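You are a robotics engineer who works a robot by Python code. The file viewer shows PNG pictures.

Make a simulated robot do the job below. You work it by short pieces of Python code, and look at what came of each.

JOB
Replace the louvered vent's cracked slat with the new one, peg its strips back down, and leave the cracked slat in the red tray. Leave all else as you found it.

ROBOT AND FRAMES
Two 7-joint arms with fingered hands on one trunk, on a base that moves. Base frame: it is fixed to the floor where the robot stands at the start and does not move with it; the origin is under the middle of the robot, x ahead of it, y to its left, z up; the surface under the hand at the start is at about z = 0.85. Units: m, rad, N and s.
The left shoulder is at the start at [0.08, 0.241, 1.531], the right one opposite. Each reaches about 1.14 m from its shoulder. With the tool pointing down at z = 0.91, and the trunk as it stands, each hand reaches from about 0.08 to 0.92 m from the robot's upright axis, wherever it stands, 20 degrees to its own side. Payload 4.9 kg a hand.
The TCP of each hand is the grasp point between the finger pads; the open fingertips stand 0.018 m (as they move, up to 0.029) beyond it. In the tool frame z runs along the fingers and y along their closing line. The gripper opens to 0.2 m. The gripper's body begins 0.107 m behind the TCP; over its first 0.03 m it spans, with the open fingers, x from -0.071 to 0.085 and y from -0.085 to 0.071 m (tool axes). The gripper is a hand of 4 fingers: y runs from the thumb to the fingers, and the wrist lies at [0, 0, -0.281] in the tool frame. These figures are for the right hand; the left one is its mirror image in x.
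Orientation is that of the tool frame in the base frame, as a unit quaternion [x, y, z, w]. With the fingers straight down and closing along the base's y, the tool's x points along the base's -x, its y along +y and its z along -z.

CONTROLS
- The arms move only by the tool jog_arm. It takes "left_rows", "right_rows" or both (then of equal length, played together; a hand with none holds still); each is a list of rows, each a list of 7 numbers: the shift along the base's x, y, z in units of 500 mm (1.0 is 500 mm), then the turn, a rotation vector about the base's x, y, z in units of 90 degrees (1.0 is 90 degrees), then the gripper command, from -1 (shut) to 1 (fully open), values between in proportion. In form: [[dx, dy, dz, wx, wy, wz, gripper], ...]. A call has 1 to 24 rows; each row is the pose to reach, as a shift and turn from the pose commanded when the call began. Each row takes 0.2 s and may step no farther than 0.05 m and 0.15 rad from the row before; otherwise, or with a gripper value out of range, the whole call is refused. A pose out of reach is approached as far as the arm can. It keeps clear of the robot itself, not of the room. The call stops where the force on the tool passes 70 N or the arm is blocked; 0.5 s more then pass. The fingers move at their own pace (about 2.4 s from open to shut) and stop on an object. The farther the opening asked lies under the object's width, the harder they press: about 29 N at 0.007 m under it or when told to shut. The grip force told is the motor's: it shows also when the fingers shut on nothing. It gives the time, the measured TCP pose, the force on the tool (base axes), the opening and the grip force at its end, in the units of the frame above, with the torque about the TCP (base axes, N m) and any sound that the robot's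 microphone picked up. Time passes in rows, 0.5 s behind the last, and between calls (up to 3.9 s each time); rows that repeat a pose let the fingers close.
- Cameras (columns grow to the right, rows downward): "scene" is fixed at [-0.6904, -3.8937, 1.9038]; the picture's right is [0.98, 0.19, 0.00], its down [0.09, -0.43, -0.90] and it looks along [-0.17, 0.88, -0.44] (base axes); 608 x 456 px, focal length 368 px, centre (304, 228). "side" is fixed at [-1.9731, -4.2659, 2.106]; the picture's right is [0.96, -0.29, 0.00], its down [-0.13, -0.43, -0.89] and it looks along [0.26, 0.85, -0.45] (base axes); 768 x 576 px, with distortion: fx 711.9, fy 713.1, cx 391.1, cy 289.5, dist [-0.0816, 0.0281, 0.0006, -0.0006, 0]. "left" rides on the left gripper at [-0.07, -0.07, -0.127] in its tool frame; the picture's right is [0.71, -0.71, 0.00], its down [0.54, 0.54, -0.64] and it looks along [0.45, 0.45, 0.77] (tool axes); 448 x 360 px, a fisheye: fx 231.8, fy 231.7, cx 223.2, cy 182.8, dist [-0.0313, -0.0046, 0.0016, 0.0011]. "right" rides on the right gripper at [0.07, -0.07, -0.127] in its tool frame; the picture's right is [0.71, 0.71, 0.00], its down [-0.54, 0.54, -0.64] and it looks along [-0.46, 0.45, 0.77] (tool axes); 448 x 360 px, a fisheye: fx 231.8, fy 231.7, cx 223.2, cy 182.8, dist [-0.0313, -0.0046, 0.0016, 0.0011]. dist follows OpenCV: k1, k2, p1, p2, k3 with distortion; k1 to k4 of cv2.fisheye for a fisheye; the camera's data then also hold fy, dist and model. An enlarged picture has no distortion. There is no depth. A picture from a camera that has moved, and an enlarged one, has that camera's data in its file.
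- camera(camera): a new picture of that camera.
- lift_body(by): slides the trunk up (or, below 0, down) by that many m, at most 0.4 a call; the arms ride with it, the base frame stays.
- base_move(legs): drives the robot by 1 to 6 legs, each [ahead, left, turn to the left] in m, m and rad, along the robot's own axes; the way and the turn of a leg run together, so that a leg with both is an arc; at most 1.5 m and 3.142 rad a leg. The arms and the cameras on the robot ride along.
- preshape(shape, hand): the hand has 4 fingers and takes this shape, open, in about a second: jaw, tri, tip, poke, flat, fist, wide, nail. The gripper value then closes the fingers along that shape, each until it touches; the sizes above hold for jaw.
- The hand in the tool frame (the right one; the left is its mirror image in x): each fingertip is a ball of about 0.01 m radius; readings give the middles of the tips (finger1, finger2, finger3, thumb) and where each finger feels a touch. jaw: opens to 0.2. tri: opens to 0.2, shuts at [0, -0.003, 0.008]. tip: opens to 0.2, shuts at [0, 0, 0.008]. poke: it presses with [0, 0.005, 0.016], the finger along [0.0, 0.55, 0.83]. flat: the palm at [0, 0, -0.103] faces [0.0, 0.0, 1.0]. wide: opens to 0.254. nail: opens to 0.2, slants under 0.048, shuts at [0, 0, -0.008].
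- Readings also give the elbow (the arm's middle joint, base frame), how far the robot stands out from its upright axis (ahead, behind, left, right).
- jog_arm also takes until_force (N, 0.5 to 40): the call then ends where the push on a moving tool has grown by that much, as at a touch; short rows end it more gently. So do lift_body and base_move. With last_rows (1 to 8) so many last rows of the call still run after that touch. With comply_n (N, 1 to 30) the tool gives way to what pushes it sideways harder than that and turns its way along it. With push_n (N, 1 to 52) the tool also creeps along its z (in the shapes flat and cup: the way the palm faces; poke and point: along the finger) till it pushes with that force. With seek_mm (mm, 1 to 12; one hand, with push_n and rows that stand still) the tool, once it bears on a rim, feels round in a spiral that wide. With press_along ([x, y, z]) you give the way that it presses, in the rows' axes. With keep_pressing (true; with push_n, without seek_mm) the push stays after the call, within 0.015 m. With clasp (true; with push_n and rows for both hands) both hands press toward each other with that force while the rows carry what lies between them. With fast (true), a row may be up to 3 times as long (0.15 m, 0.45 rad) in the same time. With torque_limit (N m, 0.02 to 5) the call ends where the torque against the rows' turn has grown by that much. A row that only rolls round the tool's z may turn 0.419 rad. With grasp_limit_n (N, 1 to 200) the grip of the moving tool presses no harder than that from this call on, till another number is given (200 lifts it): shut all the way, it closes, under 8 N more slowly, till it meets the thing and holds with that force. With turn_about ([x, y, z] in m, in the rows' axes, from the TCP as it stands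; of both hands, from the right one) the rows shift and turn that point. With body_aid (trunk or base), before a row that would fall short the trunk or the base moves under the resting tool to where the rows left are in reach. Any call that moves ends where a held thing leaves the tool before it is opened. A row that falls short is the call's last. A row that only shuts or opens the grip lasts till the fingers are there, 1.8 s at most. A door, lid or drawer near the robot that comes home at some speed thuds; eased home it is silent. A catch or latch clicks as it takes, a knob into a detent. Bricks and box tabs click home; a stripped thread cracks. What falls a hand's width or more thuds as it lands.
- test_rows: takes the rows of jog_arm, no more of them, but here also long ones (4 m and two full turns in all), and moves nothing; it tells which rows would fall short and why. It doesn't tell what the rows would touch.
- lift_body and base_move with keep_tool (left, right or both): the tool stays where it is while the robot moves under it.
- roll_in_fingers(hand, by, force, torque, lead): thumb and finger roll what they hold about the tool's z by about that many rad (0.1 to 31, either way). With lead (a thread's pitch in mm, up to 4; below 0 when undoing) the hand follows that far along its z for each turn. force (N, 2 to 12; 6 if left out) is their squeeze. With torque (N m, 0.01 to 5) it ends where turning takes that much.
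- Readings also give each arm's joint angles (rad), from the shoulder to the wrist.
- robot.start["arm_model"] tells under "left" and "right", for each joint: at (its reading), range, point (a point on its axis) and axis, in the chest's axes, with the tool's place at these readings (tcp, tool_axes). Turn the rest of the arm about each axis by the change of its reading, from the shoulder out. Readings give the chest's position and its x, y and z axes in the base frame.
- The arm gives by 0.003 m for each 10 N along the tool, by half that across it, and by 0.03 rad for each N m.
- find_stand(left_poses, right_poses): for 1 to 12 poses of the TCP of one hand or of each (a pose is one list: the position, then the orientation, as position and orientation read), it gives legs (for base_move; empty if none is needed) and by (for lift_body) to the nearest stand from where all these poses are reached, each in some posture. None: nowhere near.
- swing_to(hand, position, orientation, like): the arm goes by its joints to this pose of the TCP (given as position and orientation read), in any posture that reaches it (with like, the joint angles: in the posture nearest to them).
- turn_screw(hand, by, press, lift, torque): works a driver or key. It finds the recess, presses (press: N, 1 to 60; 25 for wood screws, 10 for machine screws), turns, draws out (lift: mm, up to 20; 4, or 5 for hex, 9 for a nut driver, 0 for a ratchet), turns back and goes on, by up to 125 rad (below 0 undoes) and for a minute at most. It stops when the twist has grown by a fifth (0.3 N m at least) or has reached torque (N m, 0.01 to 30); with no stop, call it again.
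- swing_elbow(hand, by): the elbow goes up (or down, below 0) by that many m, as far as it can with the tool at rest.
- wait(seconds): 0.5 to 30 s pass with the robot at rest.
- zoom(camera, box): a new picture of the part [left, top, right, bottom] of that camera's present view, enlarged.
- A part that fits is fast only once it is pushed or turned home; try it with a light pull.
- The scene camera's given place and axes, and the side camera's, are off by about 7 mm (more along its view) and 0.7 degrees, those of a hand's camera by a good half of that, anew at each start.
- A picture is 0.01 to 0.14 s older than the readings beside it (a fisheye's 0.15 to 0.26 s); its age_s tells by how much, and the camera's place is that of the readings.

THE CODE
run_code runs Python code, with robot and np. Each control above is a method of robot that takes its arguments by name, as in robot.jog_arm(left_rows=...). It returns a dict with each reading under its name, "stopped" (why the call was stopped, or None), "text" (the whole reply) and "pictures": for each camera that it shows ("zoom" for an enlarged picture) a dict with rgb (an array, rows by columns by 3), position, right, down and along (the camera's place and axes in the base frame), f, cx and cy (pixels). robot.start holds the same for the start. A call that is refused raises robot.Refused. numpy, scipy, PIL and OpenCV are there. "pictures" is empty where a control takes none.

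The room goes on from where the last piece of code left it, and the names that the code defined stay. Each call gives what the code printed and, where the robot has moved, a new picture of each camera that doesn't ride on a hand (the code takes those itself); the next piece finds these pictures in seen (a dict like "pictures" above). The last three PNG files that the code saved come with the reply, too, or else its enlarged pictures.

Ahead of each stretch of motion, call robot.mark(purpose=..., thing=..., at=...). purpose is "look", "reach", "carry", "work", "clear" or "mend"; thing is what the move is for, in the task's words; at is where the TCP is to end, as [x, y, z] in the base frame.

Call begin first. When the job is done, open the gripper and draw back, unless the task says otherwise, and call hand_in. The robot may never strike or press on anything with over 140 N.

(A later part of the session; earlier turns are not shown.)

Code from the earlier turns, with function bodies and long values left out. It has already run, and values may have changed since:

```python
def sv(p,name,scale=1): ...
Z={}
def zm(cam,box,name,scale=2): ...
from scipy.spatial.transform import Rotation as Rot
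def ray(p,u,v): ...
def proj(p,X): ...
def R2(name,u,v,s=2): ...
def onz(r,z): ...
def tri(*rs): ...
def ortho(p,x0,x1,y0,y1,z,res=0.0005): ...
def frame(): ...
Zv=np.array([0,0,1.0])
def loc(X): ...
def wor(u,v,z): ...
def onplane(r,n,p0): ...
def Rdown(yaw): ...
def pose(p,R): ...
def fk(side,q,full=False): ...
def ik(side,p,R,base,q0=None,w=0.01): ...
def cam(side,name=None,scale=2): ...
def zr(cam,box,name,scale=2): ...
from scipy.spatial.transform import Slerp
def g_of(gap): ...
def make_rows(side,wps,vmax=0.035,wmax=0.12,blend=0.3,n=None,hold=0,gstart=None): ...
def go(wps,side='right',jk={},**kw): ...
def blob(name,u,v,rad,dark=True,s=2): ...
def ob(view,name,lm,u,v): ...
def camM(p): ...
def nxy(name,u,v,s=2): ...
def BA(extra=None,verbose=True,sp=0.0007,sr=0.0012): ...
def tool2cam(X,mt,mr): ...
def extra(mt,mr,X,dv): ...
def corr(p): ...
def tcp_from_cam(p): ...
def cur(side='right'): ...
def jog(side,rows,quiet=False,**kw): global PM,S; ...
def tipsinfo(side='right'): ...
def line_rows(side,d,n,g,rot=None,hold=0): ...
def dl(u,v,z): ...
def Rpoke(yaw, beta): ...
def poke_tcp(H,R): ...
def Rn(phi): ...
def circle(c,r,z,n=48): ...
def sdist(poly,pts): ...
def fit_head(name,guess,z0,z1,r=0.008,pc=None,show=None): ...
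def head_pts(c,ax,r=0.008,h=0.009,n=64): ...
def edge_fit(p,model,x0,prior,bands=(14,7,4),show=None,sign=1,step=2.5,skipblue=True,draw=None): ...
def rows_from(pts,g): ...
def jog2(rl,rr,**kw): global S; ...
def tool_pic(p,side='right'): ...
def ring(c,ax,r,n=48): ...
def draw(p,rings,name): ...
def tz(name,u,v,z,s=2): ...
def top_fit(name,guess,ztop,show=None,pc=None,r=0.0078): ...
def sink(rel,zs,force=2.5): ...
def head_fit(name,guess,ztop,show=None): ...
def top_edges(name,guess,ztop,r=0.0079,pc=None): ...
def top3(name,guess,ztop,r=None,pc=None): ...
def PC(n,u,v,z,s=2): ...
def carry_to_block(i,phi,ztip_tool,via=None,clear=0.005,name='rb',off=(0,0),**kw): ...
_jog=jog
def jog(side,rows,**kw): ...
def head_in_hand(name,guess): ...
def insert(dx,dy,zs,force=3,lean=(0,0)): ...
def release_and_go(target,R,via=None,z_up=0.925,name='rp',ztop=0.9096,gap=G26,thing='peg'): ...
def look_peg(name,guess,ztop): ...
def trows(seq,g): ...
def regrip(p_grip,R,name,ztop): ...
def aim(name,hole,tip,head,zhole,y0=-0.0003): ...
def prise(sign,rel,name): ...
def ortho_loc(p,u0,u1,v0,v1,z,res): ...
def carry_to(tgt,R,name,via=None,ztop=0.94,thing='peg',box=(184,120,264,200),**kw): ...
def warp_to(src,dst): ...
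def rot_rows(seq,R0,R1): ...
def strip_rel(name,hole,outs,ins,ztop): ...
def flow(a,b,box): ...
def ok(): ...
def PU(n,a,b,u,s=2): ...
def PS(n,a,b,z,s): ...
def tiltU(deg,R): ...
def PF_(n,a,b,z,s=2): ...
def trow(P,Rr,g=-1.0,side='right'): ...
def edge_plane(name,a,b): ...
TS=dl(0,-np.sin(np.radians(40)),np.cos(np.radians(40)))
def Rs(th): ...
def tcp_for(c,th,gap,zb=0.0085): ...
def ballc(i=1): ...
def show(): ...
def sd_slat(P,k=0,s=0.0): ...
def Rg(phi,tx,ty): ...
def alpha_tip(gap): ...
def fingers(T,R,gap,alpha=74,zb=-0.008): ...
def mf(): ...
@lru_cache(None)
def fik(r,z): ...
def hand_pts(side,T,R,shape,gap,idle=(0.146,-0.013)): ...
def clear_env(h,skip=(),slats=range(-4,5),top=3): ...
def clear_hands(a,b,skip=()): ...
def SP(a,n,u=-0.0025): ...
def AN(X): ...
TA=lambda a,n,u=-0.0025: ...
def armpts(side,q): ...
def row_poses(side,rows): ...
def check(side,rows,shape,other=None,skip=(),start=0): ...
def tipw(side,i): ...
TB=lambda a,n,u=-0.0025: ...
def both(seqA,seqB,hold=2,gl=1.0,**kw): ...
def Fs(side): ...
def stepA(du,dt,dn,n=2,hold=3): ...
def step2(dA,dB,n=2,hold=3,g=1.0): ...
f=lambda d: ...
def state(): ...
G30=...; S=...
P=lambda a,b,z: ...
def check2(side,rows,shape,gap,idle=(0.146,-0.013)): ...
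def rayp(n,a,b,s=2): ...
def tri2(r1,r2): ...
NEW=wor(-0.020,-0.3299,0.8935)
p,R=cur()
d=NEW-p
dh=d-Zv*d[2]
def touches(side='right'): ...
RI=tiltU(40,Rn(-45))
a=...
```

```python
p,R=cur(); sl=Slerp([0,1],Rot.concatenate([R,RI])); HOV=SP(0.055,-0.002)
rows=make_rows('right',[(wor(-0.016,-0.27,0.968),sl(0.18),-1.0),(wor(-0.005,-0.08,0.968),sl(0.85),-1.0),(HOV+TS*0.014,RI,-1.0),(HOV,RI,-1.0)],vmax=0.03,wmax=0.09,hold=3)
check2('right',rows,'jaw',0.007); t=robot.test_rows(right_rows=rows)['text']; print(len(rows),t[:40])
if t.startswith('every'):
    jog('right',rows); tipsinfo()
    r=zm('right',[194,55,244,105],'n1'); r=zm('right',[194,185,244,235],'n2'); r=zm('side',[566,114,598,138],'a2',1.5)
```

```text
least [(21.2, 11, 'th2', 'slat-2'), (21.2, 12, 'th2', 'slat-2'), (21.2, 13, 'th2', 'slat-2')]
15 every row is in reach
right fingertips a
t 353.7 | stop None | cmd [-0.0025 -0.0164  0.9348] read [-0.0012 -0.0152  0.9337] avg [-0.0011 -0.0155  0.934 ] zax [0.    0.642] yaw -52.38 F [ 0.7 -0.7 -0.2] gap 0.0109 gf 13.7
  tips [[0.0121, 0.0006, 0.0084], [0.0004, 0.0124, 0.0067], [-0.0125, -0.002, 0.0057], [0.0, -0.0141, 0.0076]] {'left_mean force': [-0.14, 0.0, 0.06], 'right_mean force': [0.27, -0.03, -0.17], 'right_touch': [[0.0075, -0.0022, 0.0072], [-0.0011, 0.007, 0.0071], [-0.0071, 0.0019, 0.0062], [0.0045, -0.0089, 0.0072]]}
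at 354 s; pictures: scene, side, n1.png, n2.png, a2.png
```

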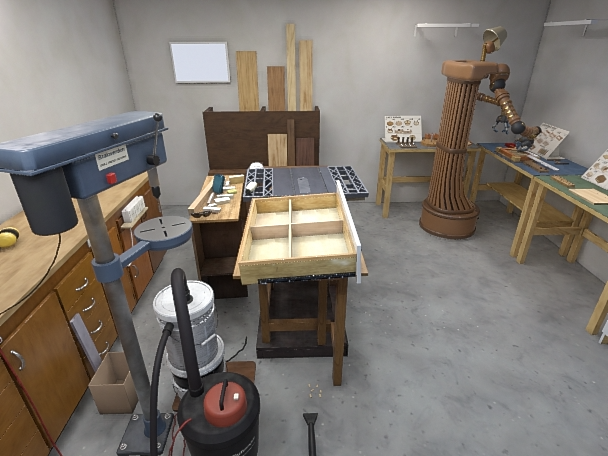

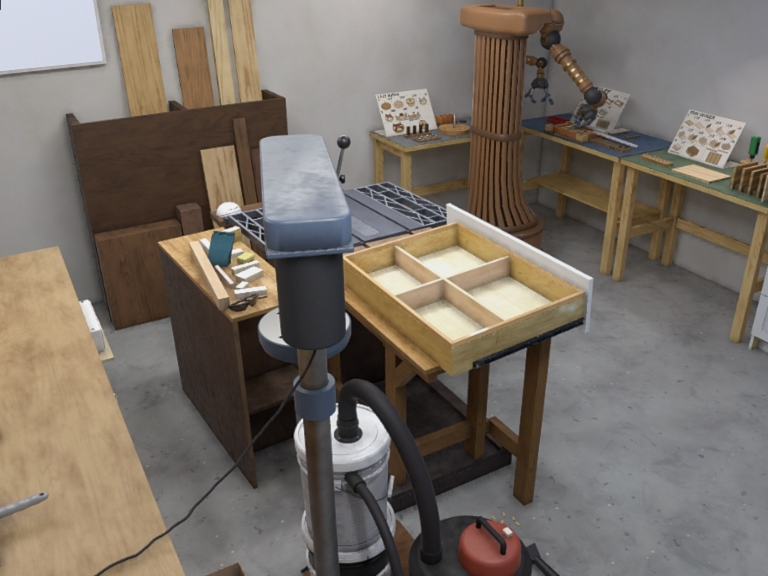

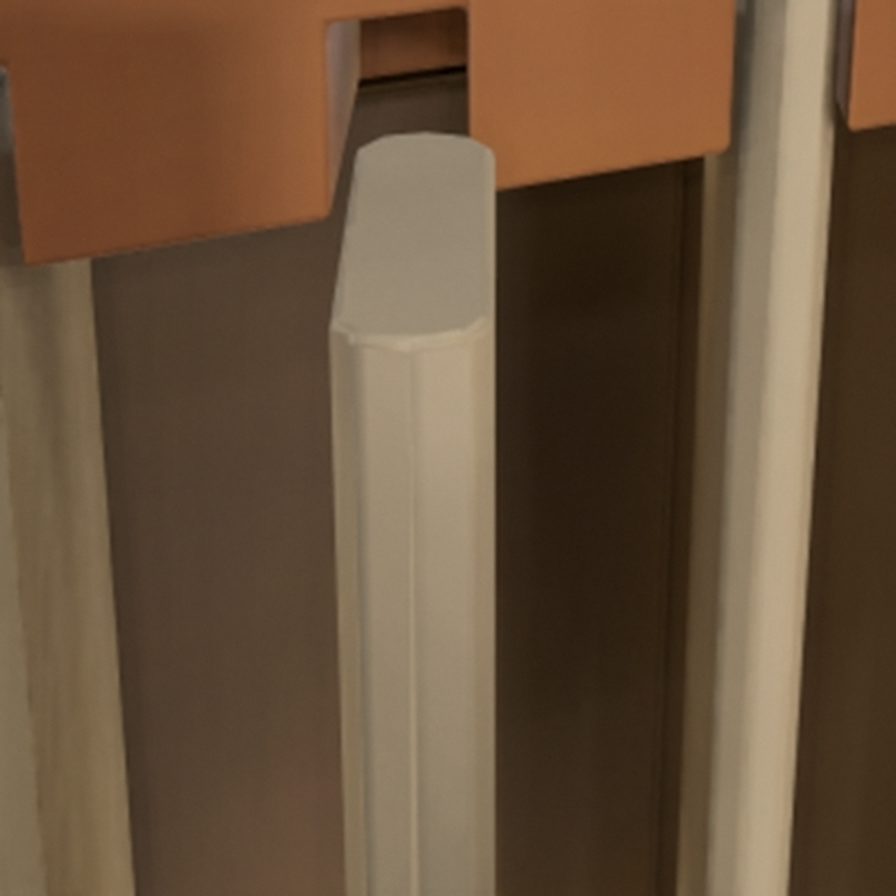

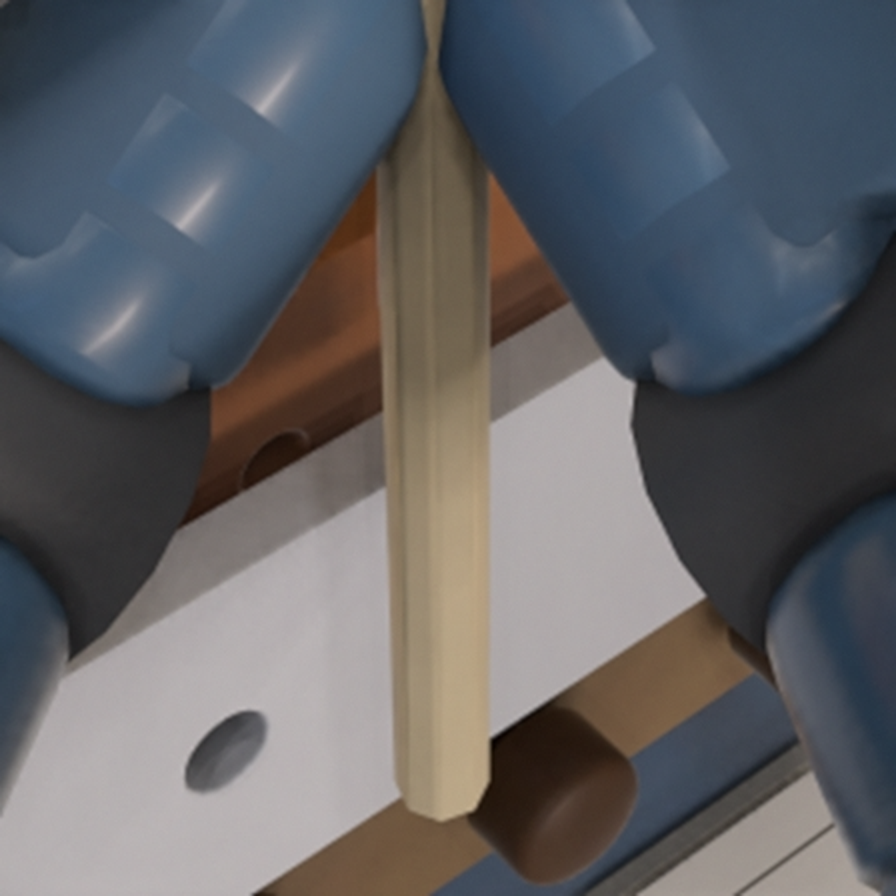

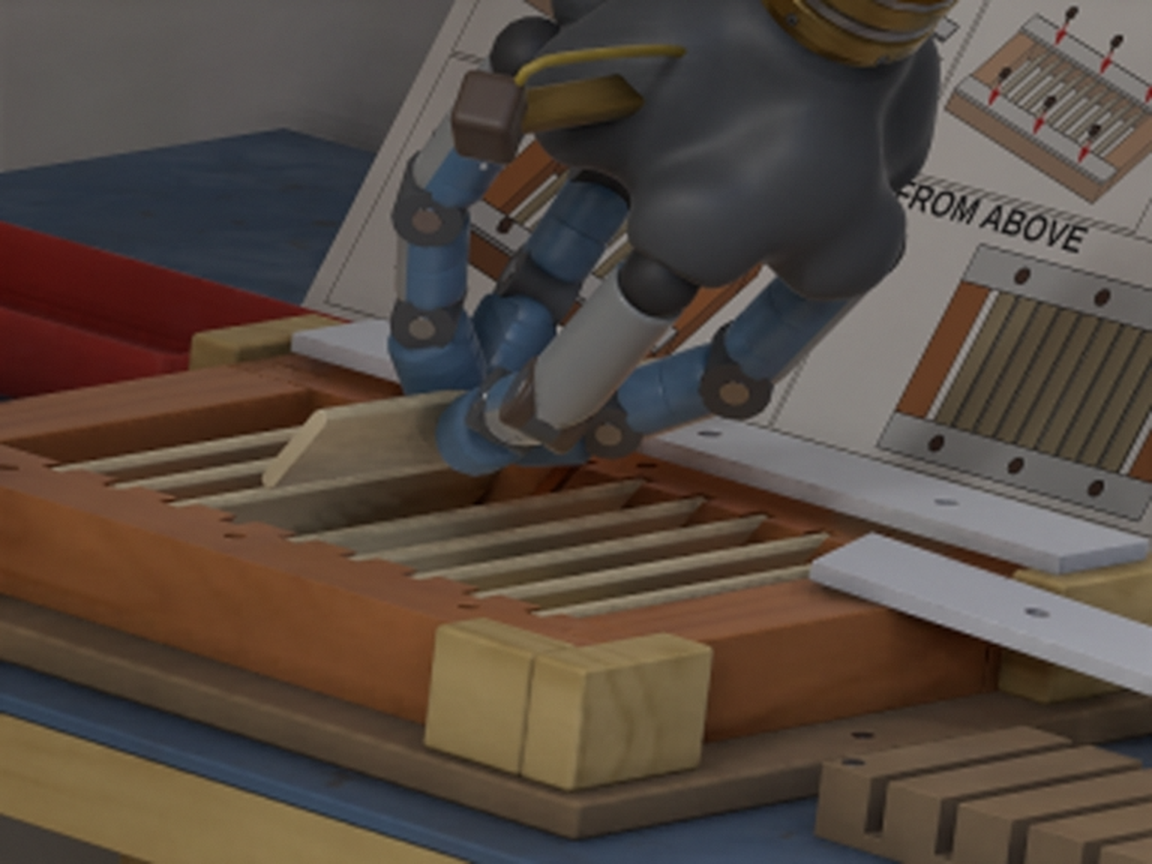

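```python
def rayc(n,a,b,s=2): return ray(corr(Z[n]),(a+0.5)/s-0.5,(b+0.5)/s-0.5)
def on_a(r,a): return AN(onplane(r,TS,SP(a*1e-3,0)))
tc=tcp_from_cam(Z['n1'])[0]; print('tcp cam',AN(tc).round(1),'cmd',AN(cur()[0]).round(1))
for nm,q in (('end wall lower',(326,22)),('end wall upper',(466,7)),('inner lower',(329,215)),('k-1 upper inner',(27,264)),('k+1 lower inner',(728,152))):
    X=onz(rayc('n1',*q),0.8965); print(nm,loc(X).round(4),AN(X).round(1))
a0=AN(tc)[1]
for da in (-2,0,2):
    nt=on_a(rayc('n1',411,350),a0+1+da); nb=on_a(rayc('n1',426,132),a0+1+da-35.5)
    r2=rayc('n2',443,821)
    ft=min((on_a(r2,a) for a in np.arange(40,70,0.1)),key=lambda x:abs(np.linalg.norm(x-nt)-143.8))
    print(da,'near top',nt.round(1),'near bottom',nb.round(1),'far top',ft.round(1),'square?',round(np.dot(ft-nt,nb-nt)/143.8,1))
print('thick',on_a(rayc('n1',330,325),a0-2)[2],on_a(rayc('n1',494,320),a0-2)[2])
```

```text
tcp cam [ 1.4 54.2 -1.9] cmd [ 0.7 54.3 -1.9]
end wall lower [-0.0752  0.0098  0.8965] [-72.7   8.8  -6.6]
end wall upper [-0.0751  0.0181  0.8965] [-72.6   3.5  -0.2]
inner lower [-0.0674  0.0097  0.8965] [-64.9   8.9  -6.7]
k-1 upper inner [-0.0675 -0.0072  0.8965] [-65.   19.7 -19.6]
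k+1 lower inner [-0.0672  0.0353  0.8965] [-64.7  -7.6  13. ]
-2 near top [-69.2  53.2  -1.6] near bottom [-69.9  17.7  -1.8] far top [74.7 51.3 -1.5] square? -0.2
0 near top [-69.6  55.2  -1.5] near bottom [-70.2  19.7  -1.8] far top [74.1 51.7 -1.4] square? 0.3
2 near top [-70.1  57.2  -1.5] near bottom [-70.6  21.7  -1.7] far top [73.6 52.1 -1.4] square? 0.8
thick -4.511940085791198 1.3781670516203972
at 354 s; pictures: none, as the robot has not moved
```

```python
d=f((-2.1,-7.5,-1.6))
_jog('right',rows_from([f((-1.5,-2.5,-1.2)),f((-2.1,-5.5,-1.6)),d,d,d],-1.0)); 
r=zm('right',[194,55,244,105],'n1'); r=zm('right',[170,150,270,250],'n2'); r=zm('side',[566,114,598,138],'a2',1.5)
```

```text
t 355.2 | stop None | cmd [-0.0039 -0.0123  0.9276] read [-0.0035 -0.0131  0.9285] avg [-0.0038 -0.0127  0.9284] zax [0.    0.642] yaw -52.38 F [ 0.1 -0.1 -0.2] gap 0.0104 gf 14.0
at 355 s; pictures: scene, side, n1.png, n2.png, a2.png
```

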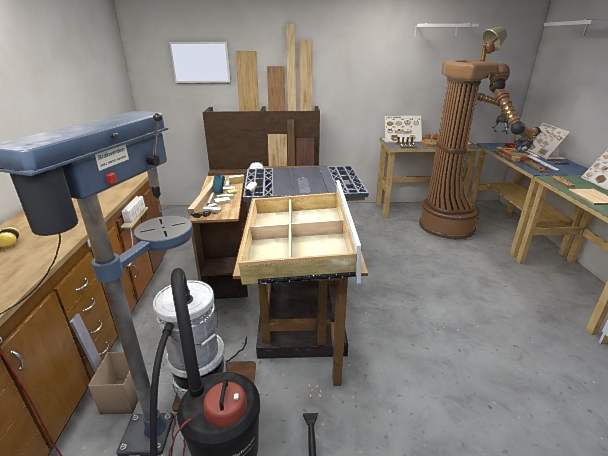

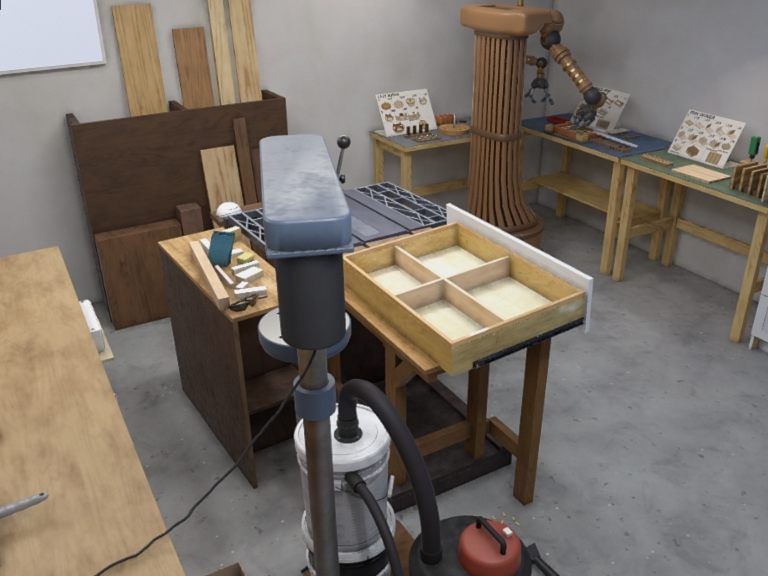

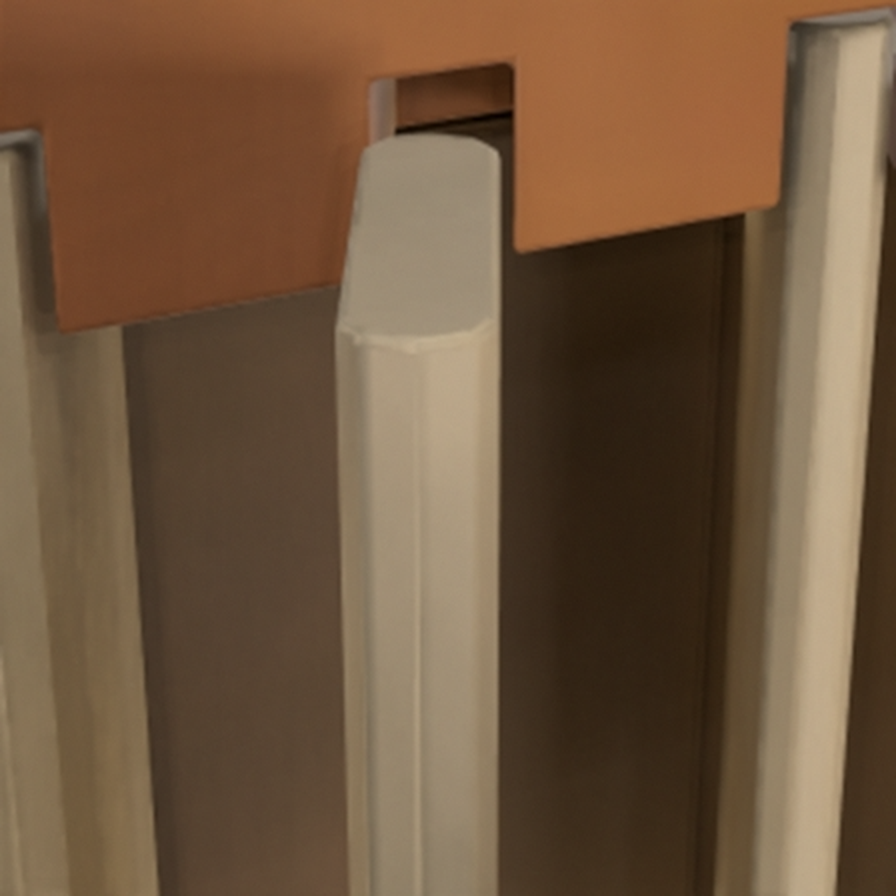

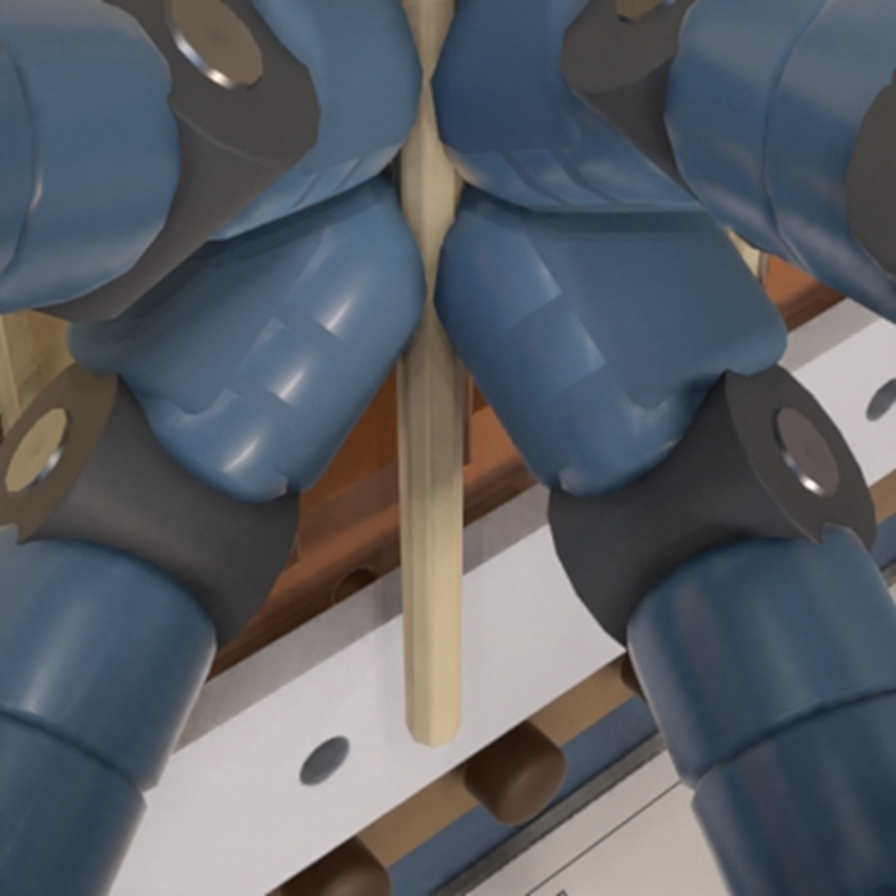

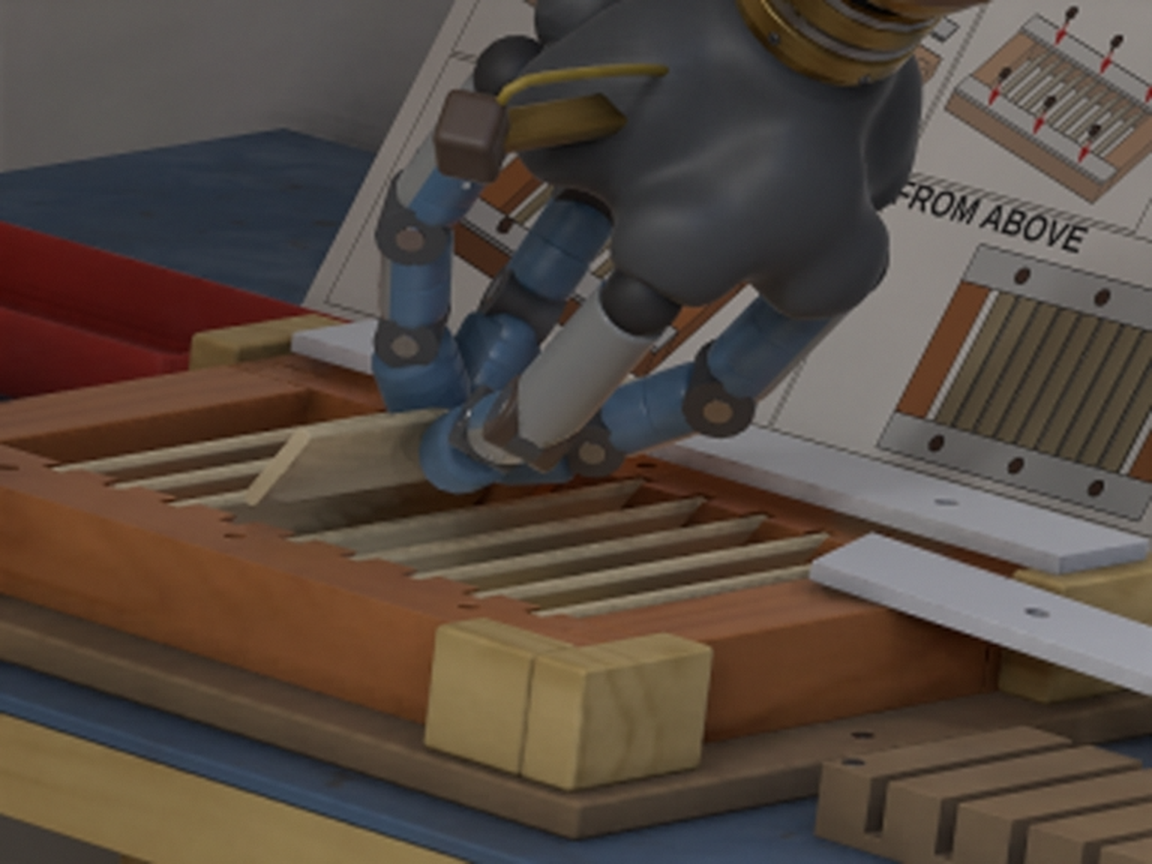

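```python
tc=tcp_from_cam(Z['n1'])[0]; print('tcp cam',AN(tc).round(1),'cmd',AN(cur()[0]).round(1))
for nm,q in (('end wall lower',(369,80)),('end wall upper',(513,63)),('inner upper',(518,252))):
    X=onz(rayc('n1',*q),0.8965); print(nm,AN(X).round(1))
print('far slot upper wall',AN(onz(rayc('n2',470,463),0.8965)).round(1),AN(onz(rayc('n2',472,410),0.8965)).round(1),'k-1 far upper',AN(onz(rayc('n2',298,560),0.8965)).round(1))
a0=AN(tc)[1]
for da in (-3,-1,1):
    nt=on_a(rayc('n1',416,353),a0+1+da); nb=on_a(rayc('n1',432,134),a0+1+da-35.5); r2=rayc('n2',433,747)
    ft=min((on_a(r2,a) for a in np.arange(30,70,0.1)),key=lambda x:abs(np.linalg.norm(x-nt)-143.8))
    print(da,'near top',nt.round(1),'near bottom',nb.round(1),'far top',ft.round(1),'square?',round(np.dot(ft-nt,nb-nt)/143.8,1))
```

```text
tcp cam [-1.5 47.3 -3. ] cmd [-1.4 46.8 -3.5]
end wall lower [-74.3   8.   -5.7]
end wall upper [-74.1   2.6   0.7]
inner upper [-66.4   2.4   1. ]
far slot upper wall [71.   2.7  0.7] [62.2  2.5  0.9] k-1 far upper [ 70.2  19.3 -19.1]
-3 near top [-71.8  45.3  -2.7] near bottom [-72.5   9.8  -2.8] far top [72.  44.1 -3.1] square? -0.5
-1 near top [-72.2  47.3  -2.6] near bottom [-72.9  11.8  -2.8] far top [71.5 44.5 -3.1] square? 0.0
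1 near top [-72.7  49.3  -2.5] near bottom [-73.2  13.8  -2.7] far top [71.1 44.8 -3. ] square? 0.6
at 355 s; pictures: none, as the robot has not moved
```

```python
robot.mark(purpose='work',thing='new slat',at=[float(x) for x in SP(0.030,-0.003)])
seq=[(-0.7,-0.5,0.4),(-0.8,-2.5,0.4),(-0.7,-4.5,0.4),(-0.6,-6.5,0.4),(-0.5,-9,0.4),(-0.5,-12,0.4),(-0.5,-15,0.4),(-0.5,-17,0.4),(-0.5,-17,0.4),(-0.5,-17,0.4)]
_jog('right',rows_from([f(d) for d in seq],-1.0),until_force=3); print(Fs('right').round(1),AN(PM).round(1)); touches()
r=zm('right',[194,55,244,105],'n1'); r=zm('right',[170,150,270,250],'n2'); r=zm('side',[566,114,598,138],'a2',1.5)
```

```text
t 357.7 | stop None | cmd [-0.0044 -0.0011  0.9149] read [-0.0041 -0.0012  0.9144] avg [-0.0043 -0.0011  0.9149] zax [0.    0.642] yaw -52.38 F [-1.2 -0.   1.3] gap 0.0105 gf 14.1
[-0.4  0.3  0.6] [-1.8 29.9 -3.2]
  touch [[-0.0108, 0.0062, 0.9118], [0.0027, 0.0069, 0.9122], [0.0022, 0.0003, 0.9079], [-0.0127, 0.0002, 0.9057]]
at 358 s; pictures: scene, side, n1.png, n2.png, a2.png
```

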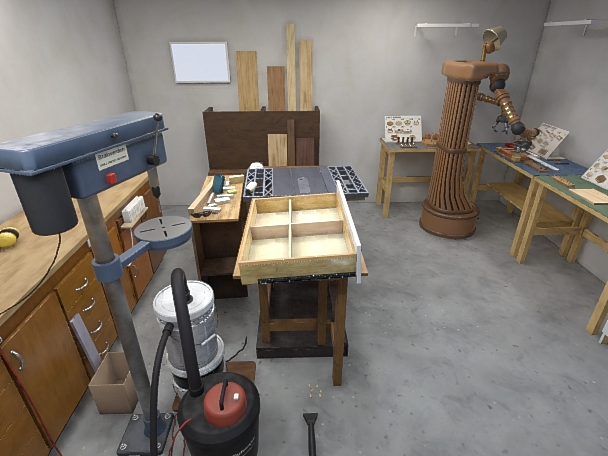

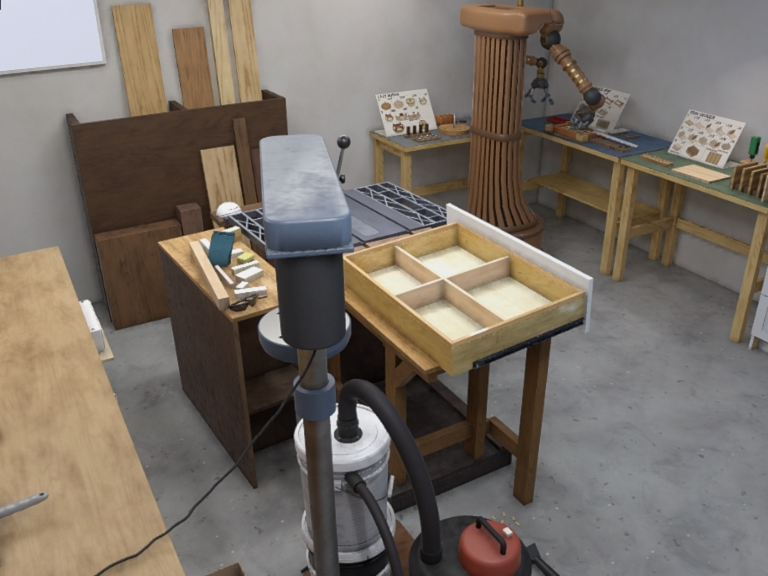

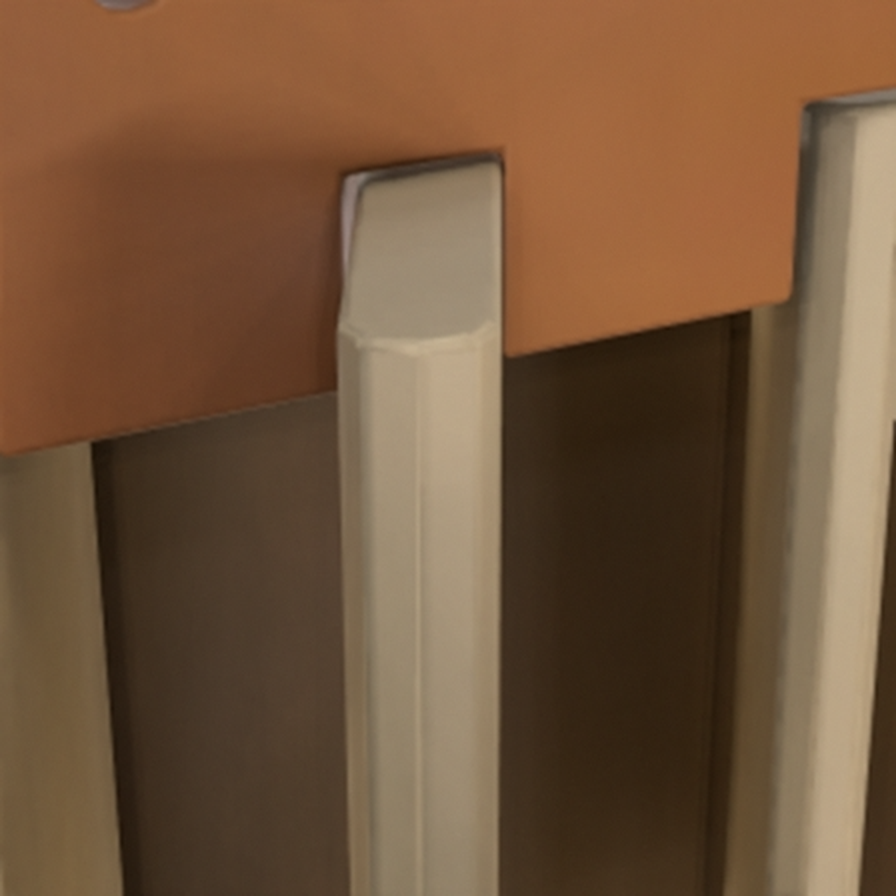

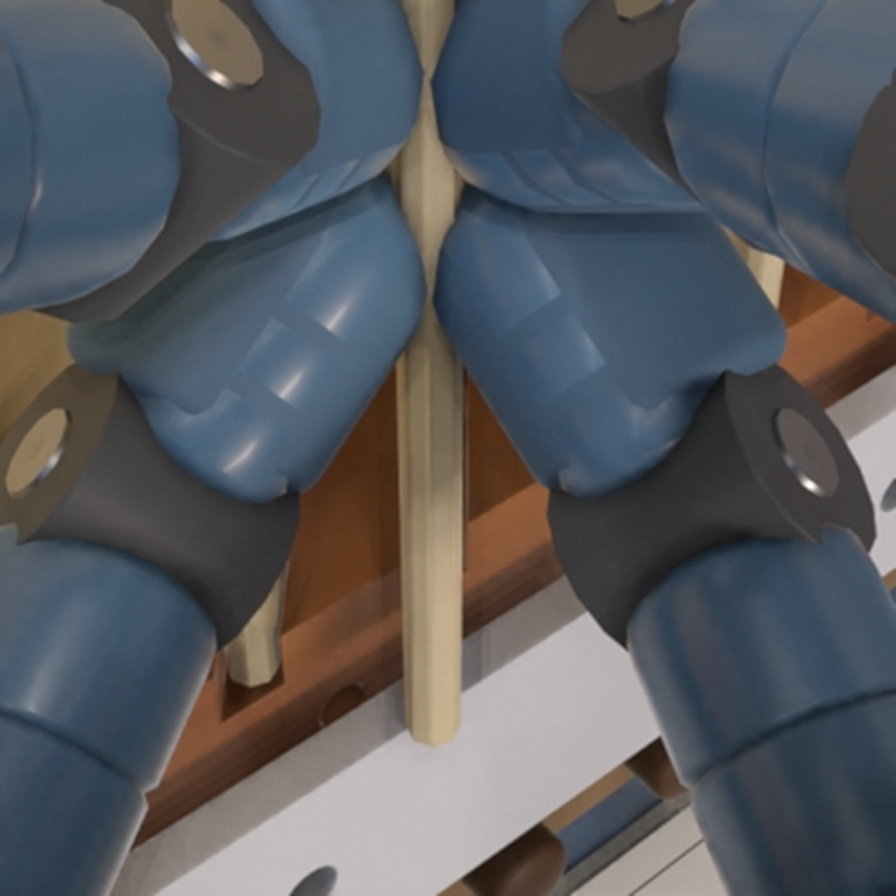

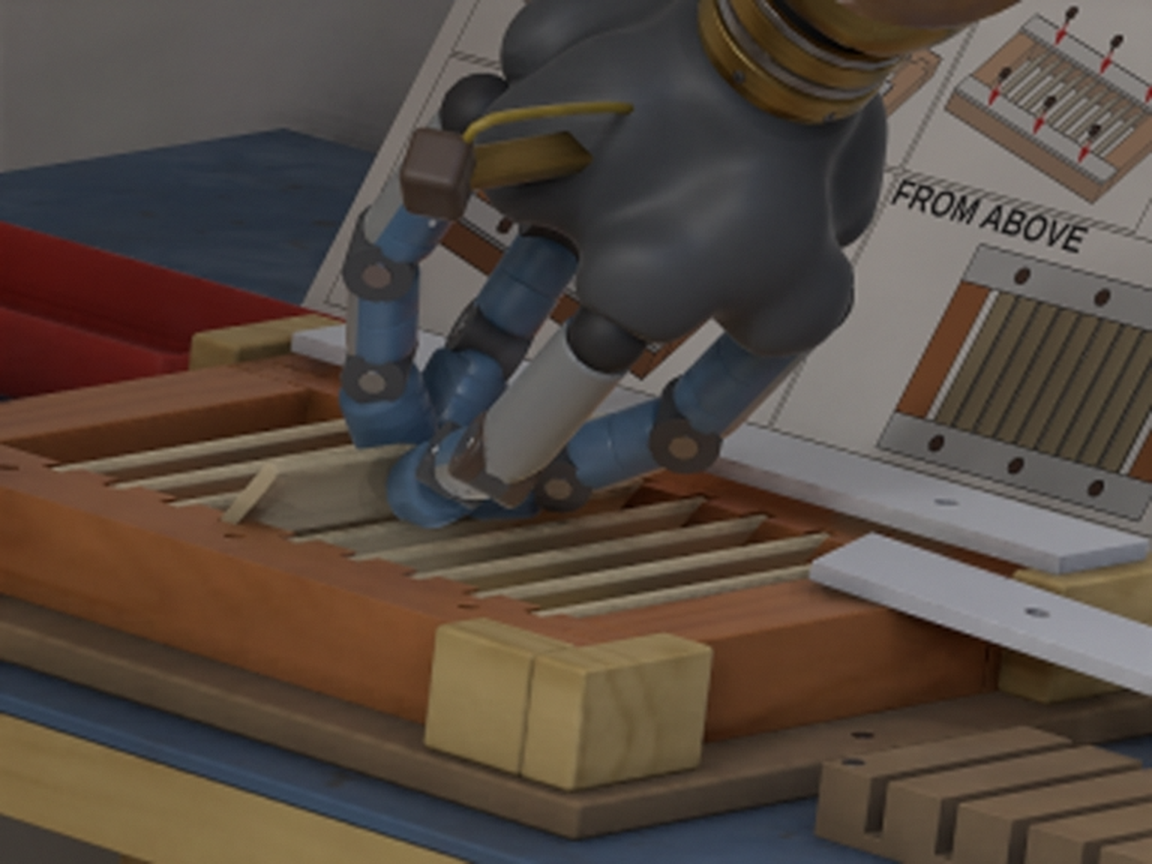

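```python
G19=g_of(0.019)
rows=rows_from([TS*-0.0015],-1.0)+rows_from([TS*-0.0015,TS*0.0,TS*0.005,TS*0.013,TS*0.02,TS*0.02],G19)
_jog('right',rows); tipsinfo()
r=zm('right',[150,45,300,235],'n1'); r=zm('side',[566,114,598,138],'a2',1.5)
```

```text
t 360.1 | stop None | cmd [-0.0044 -0.0139  0.9302] read [-0.0052 -0.0147  0.9301] avg [-0.0057 -0.0137  0.9307] zax [0.    0.642] yaw -52.38 F [ 0.1 -0.  -0.1] gap 0.0182 gf 0.0
  tips [[0.0193, 0.0012, 0.0082], [-0.0004, 0.0187, 0.0081], [-0.0198, -0.0009, 0.0079], [0.0, -0.0191, 0.0079]] {}
at 360 s; pictures: scene, side, n1.png, a2.png
```

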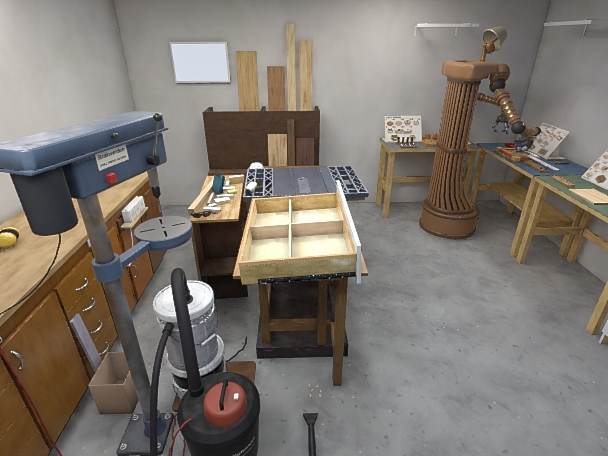

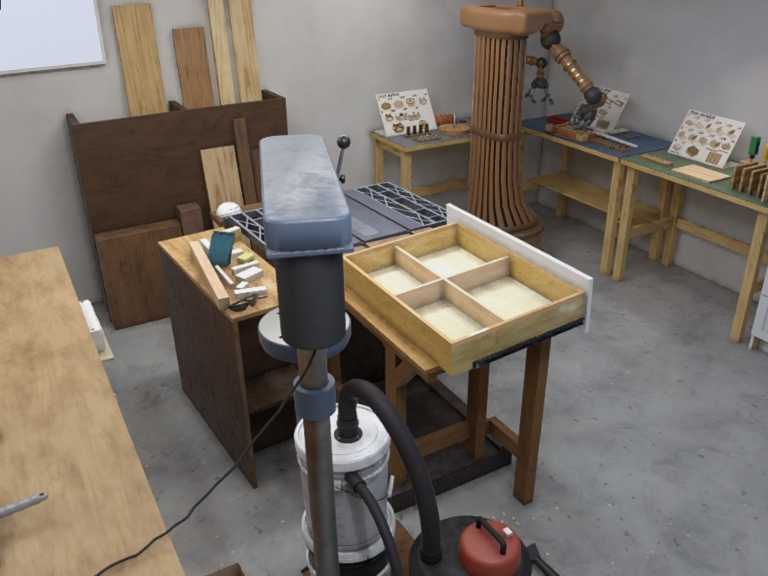

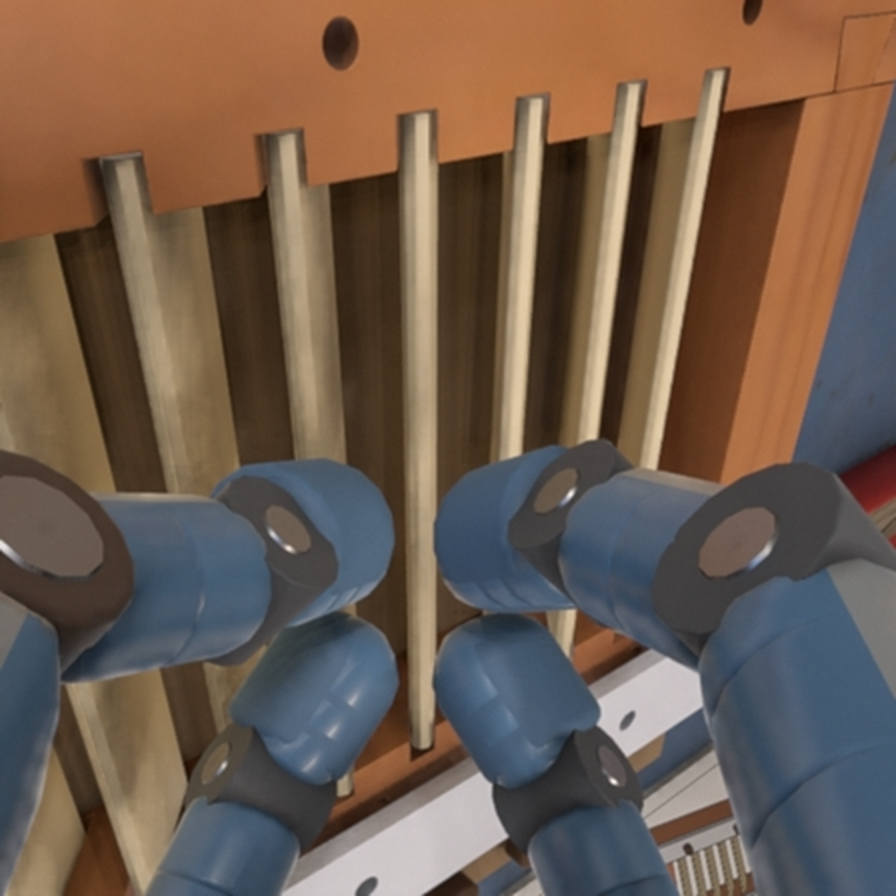

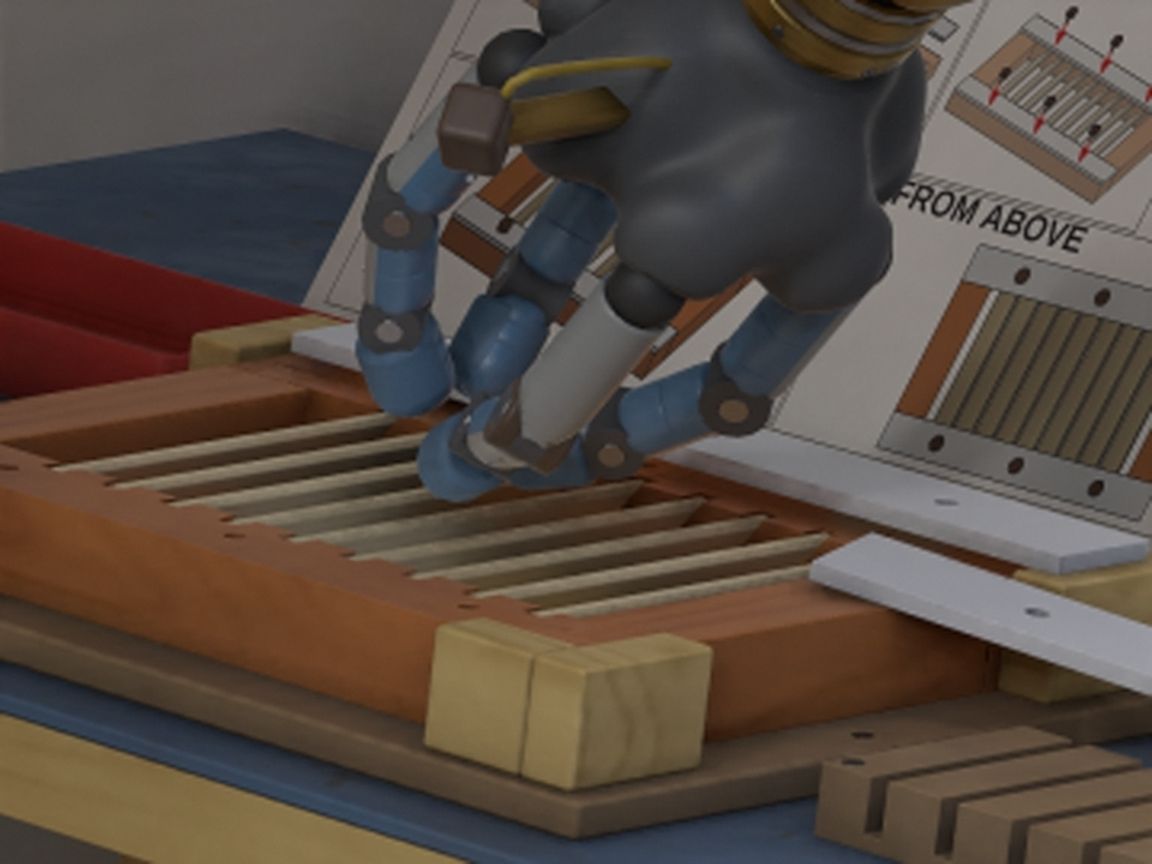

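```python
G62=g_of(0.062); FSG=wor(0.095,-0.0115,0.9185)
robot.mark(purpose='reach',thing='far strip',at=[float(x) for x in FSG])
p,R=cur(); sl=Slerp([0,1],Rot.concatenate([R,Rn(-45)]))
rows=make_rows('right',[(wor(0.035,-0.018,0.957),sl(0.55),G62),(FSG+Zv*0.028,Rn(-45),G62)],vmax=0.028,wmax=0.10,hold=3)
check('right',rows,'jaw'); jog('right',rows); tipsinfo()
cam('right','a1'); r=zm('side',[566,114,598,138],'a2',1.5)
```

```text
least clearance [(5.2, 0, 'x-2', 'slat-2'), (14.5, 1, 'th2', 'slat-2'), (23.3, 2, 'x-2', 'fstile'), (25.4, 6, 'x-2', 'fstrip')]
t 362.5 | stop None | cmd [ 0.095  -0.0115  0.9465] read [ 0.0956 -0.0111  0.9457] avg [ 0.0947 -0.0111  0.9466] zax [0. 0.] yaw -44.94 F [-0.1  0.1  0.8] gap 0.0618 gf 0.1
  tips [[0.0413, -0.0004, 0.0078], [0.0002, 0.0396, 0.0077], [-0.0399, -0.0004, 0.0082], [-0.0001, -0.0409, 0.0081]] {'left_mean force': [0.2, 0.13, 0.19], 'right_mean force': [0.11, -0.31, -0.27]}
at 363 s; pictures: scene, side, a1.png, a2.png
```

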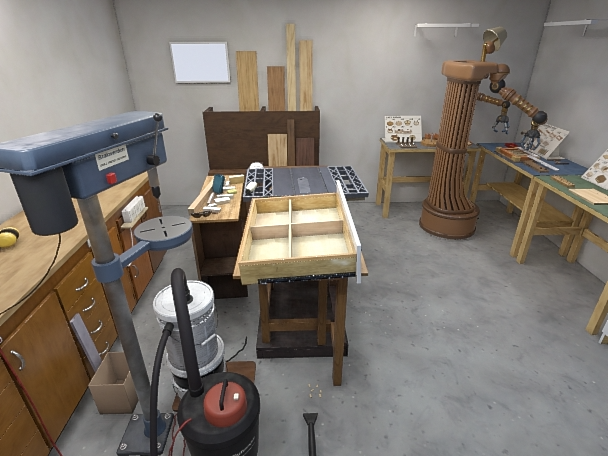

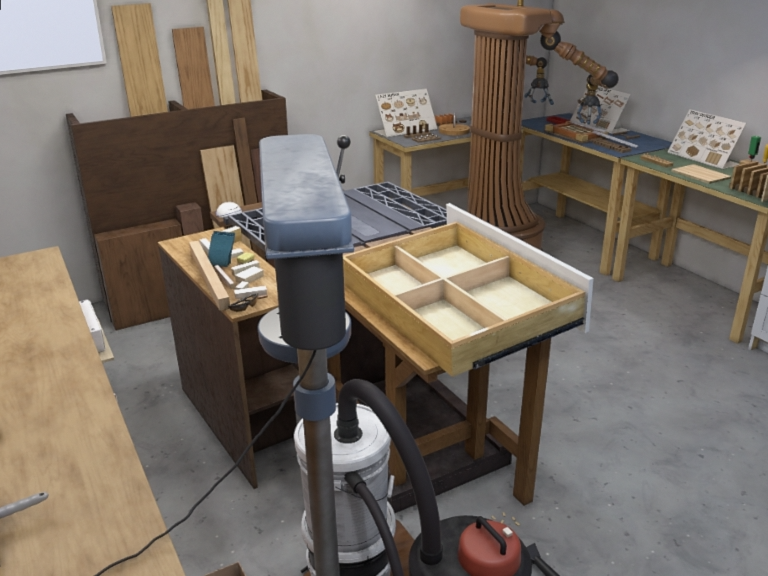

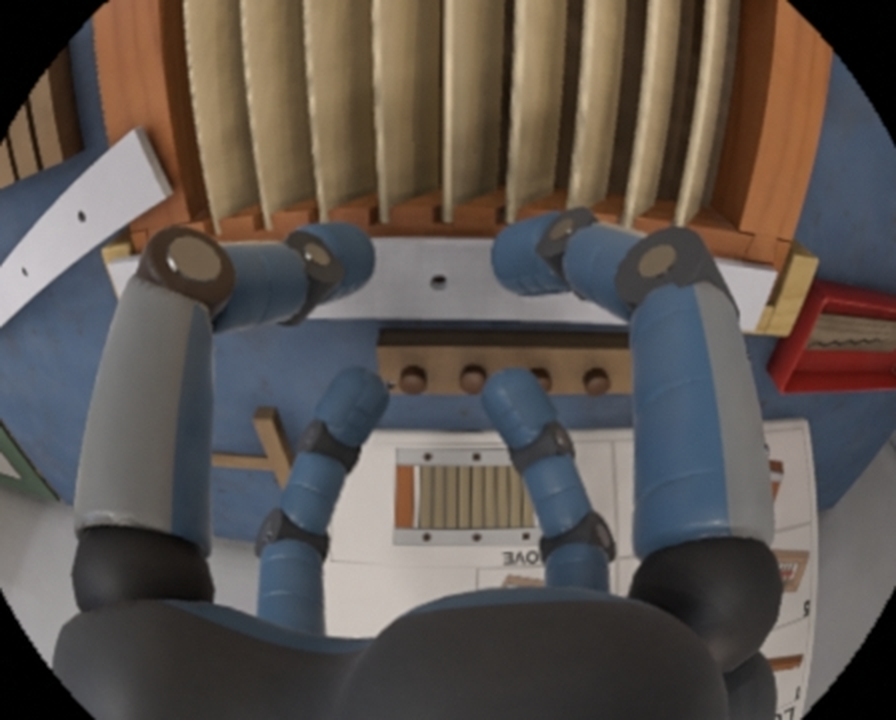

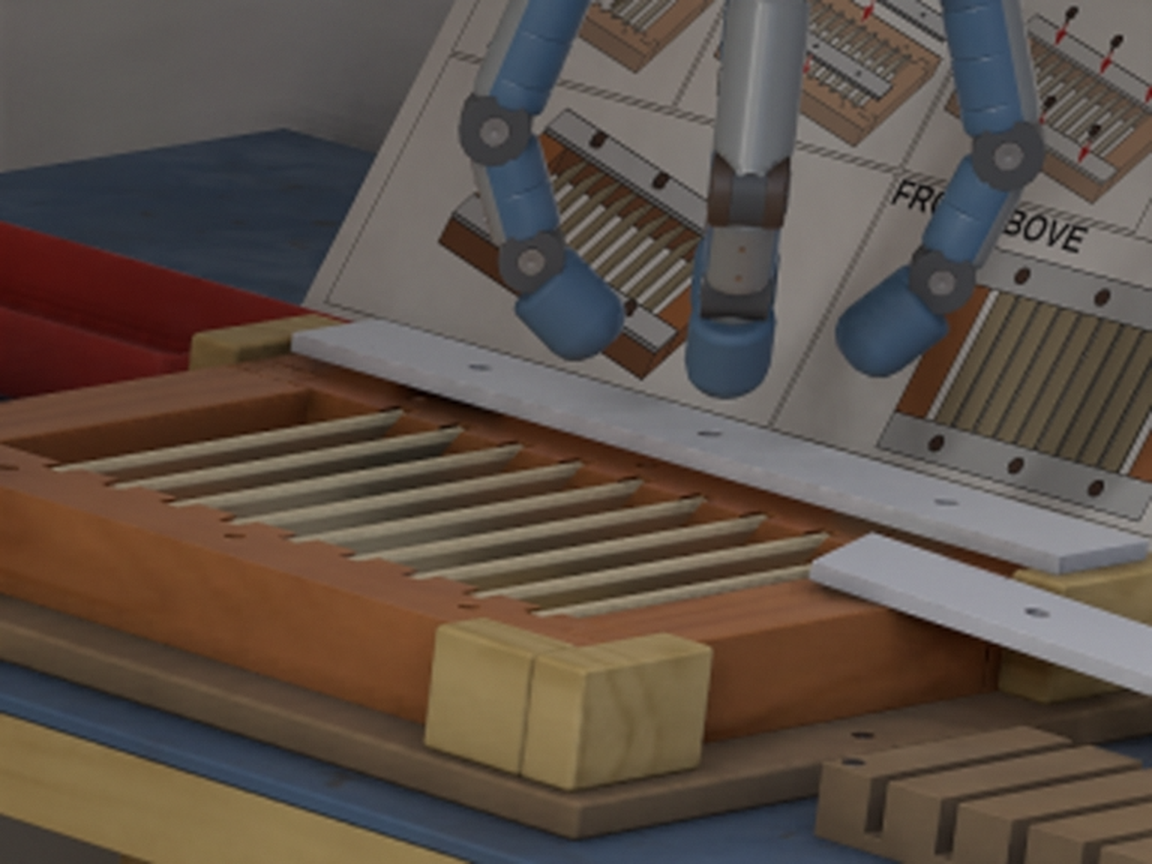

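```python
r=zm('right',[184,100,264,180],'f1'); r=zm('right',[40,105,90,155],'f2'); r=zm('right',[355,110,415,170],'f3')
```

```text
at 363 s; pictures: f1.png, f2.png, f3.png
```

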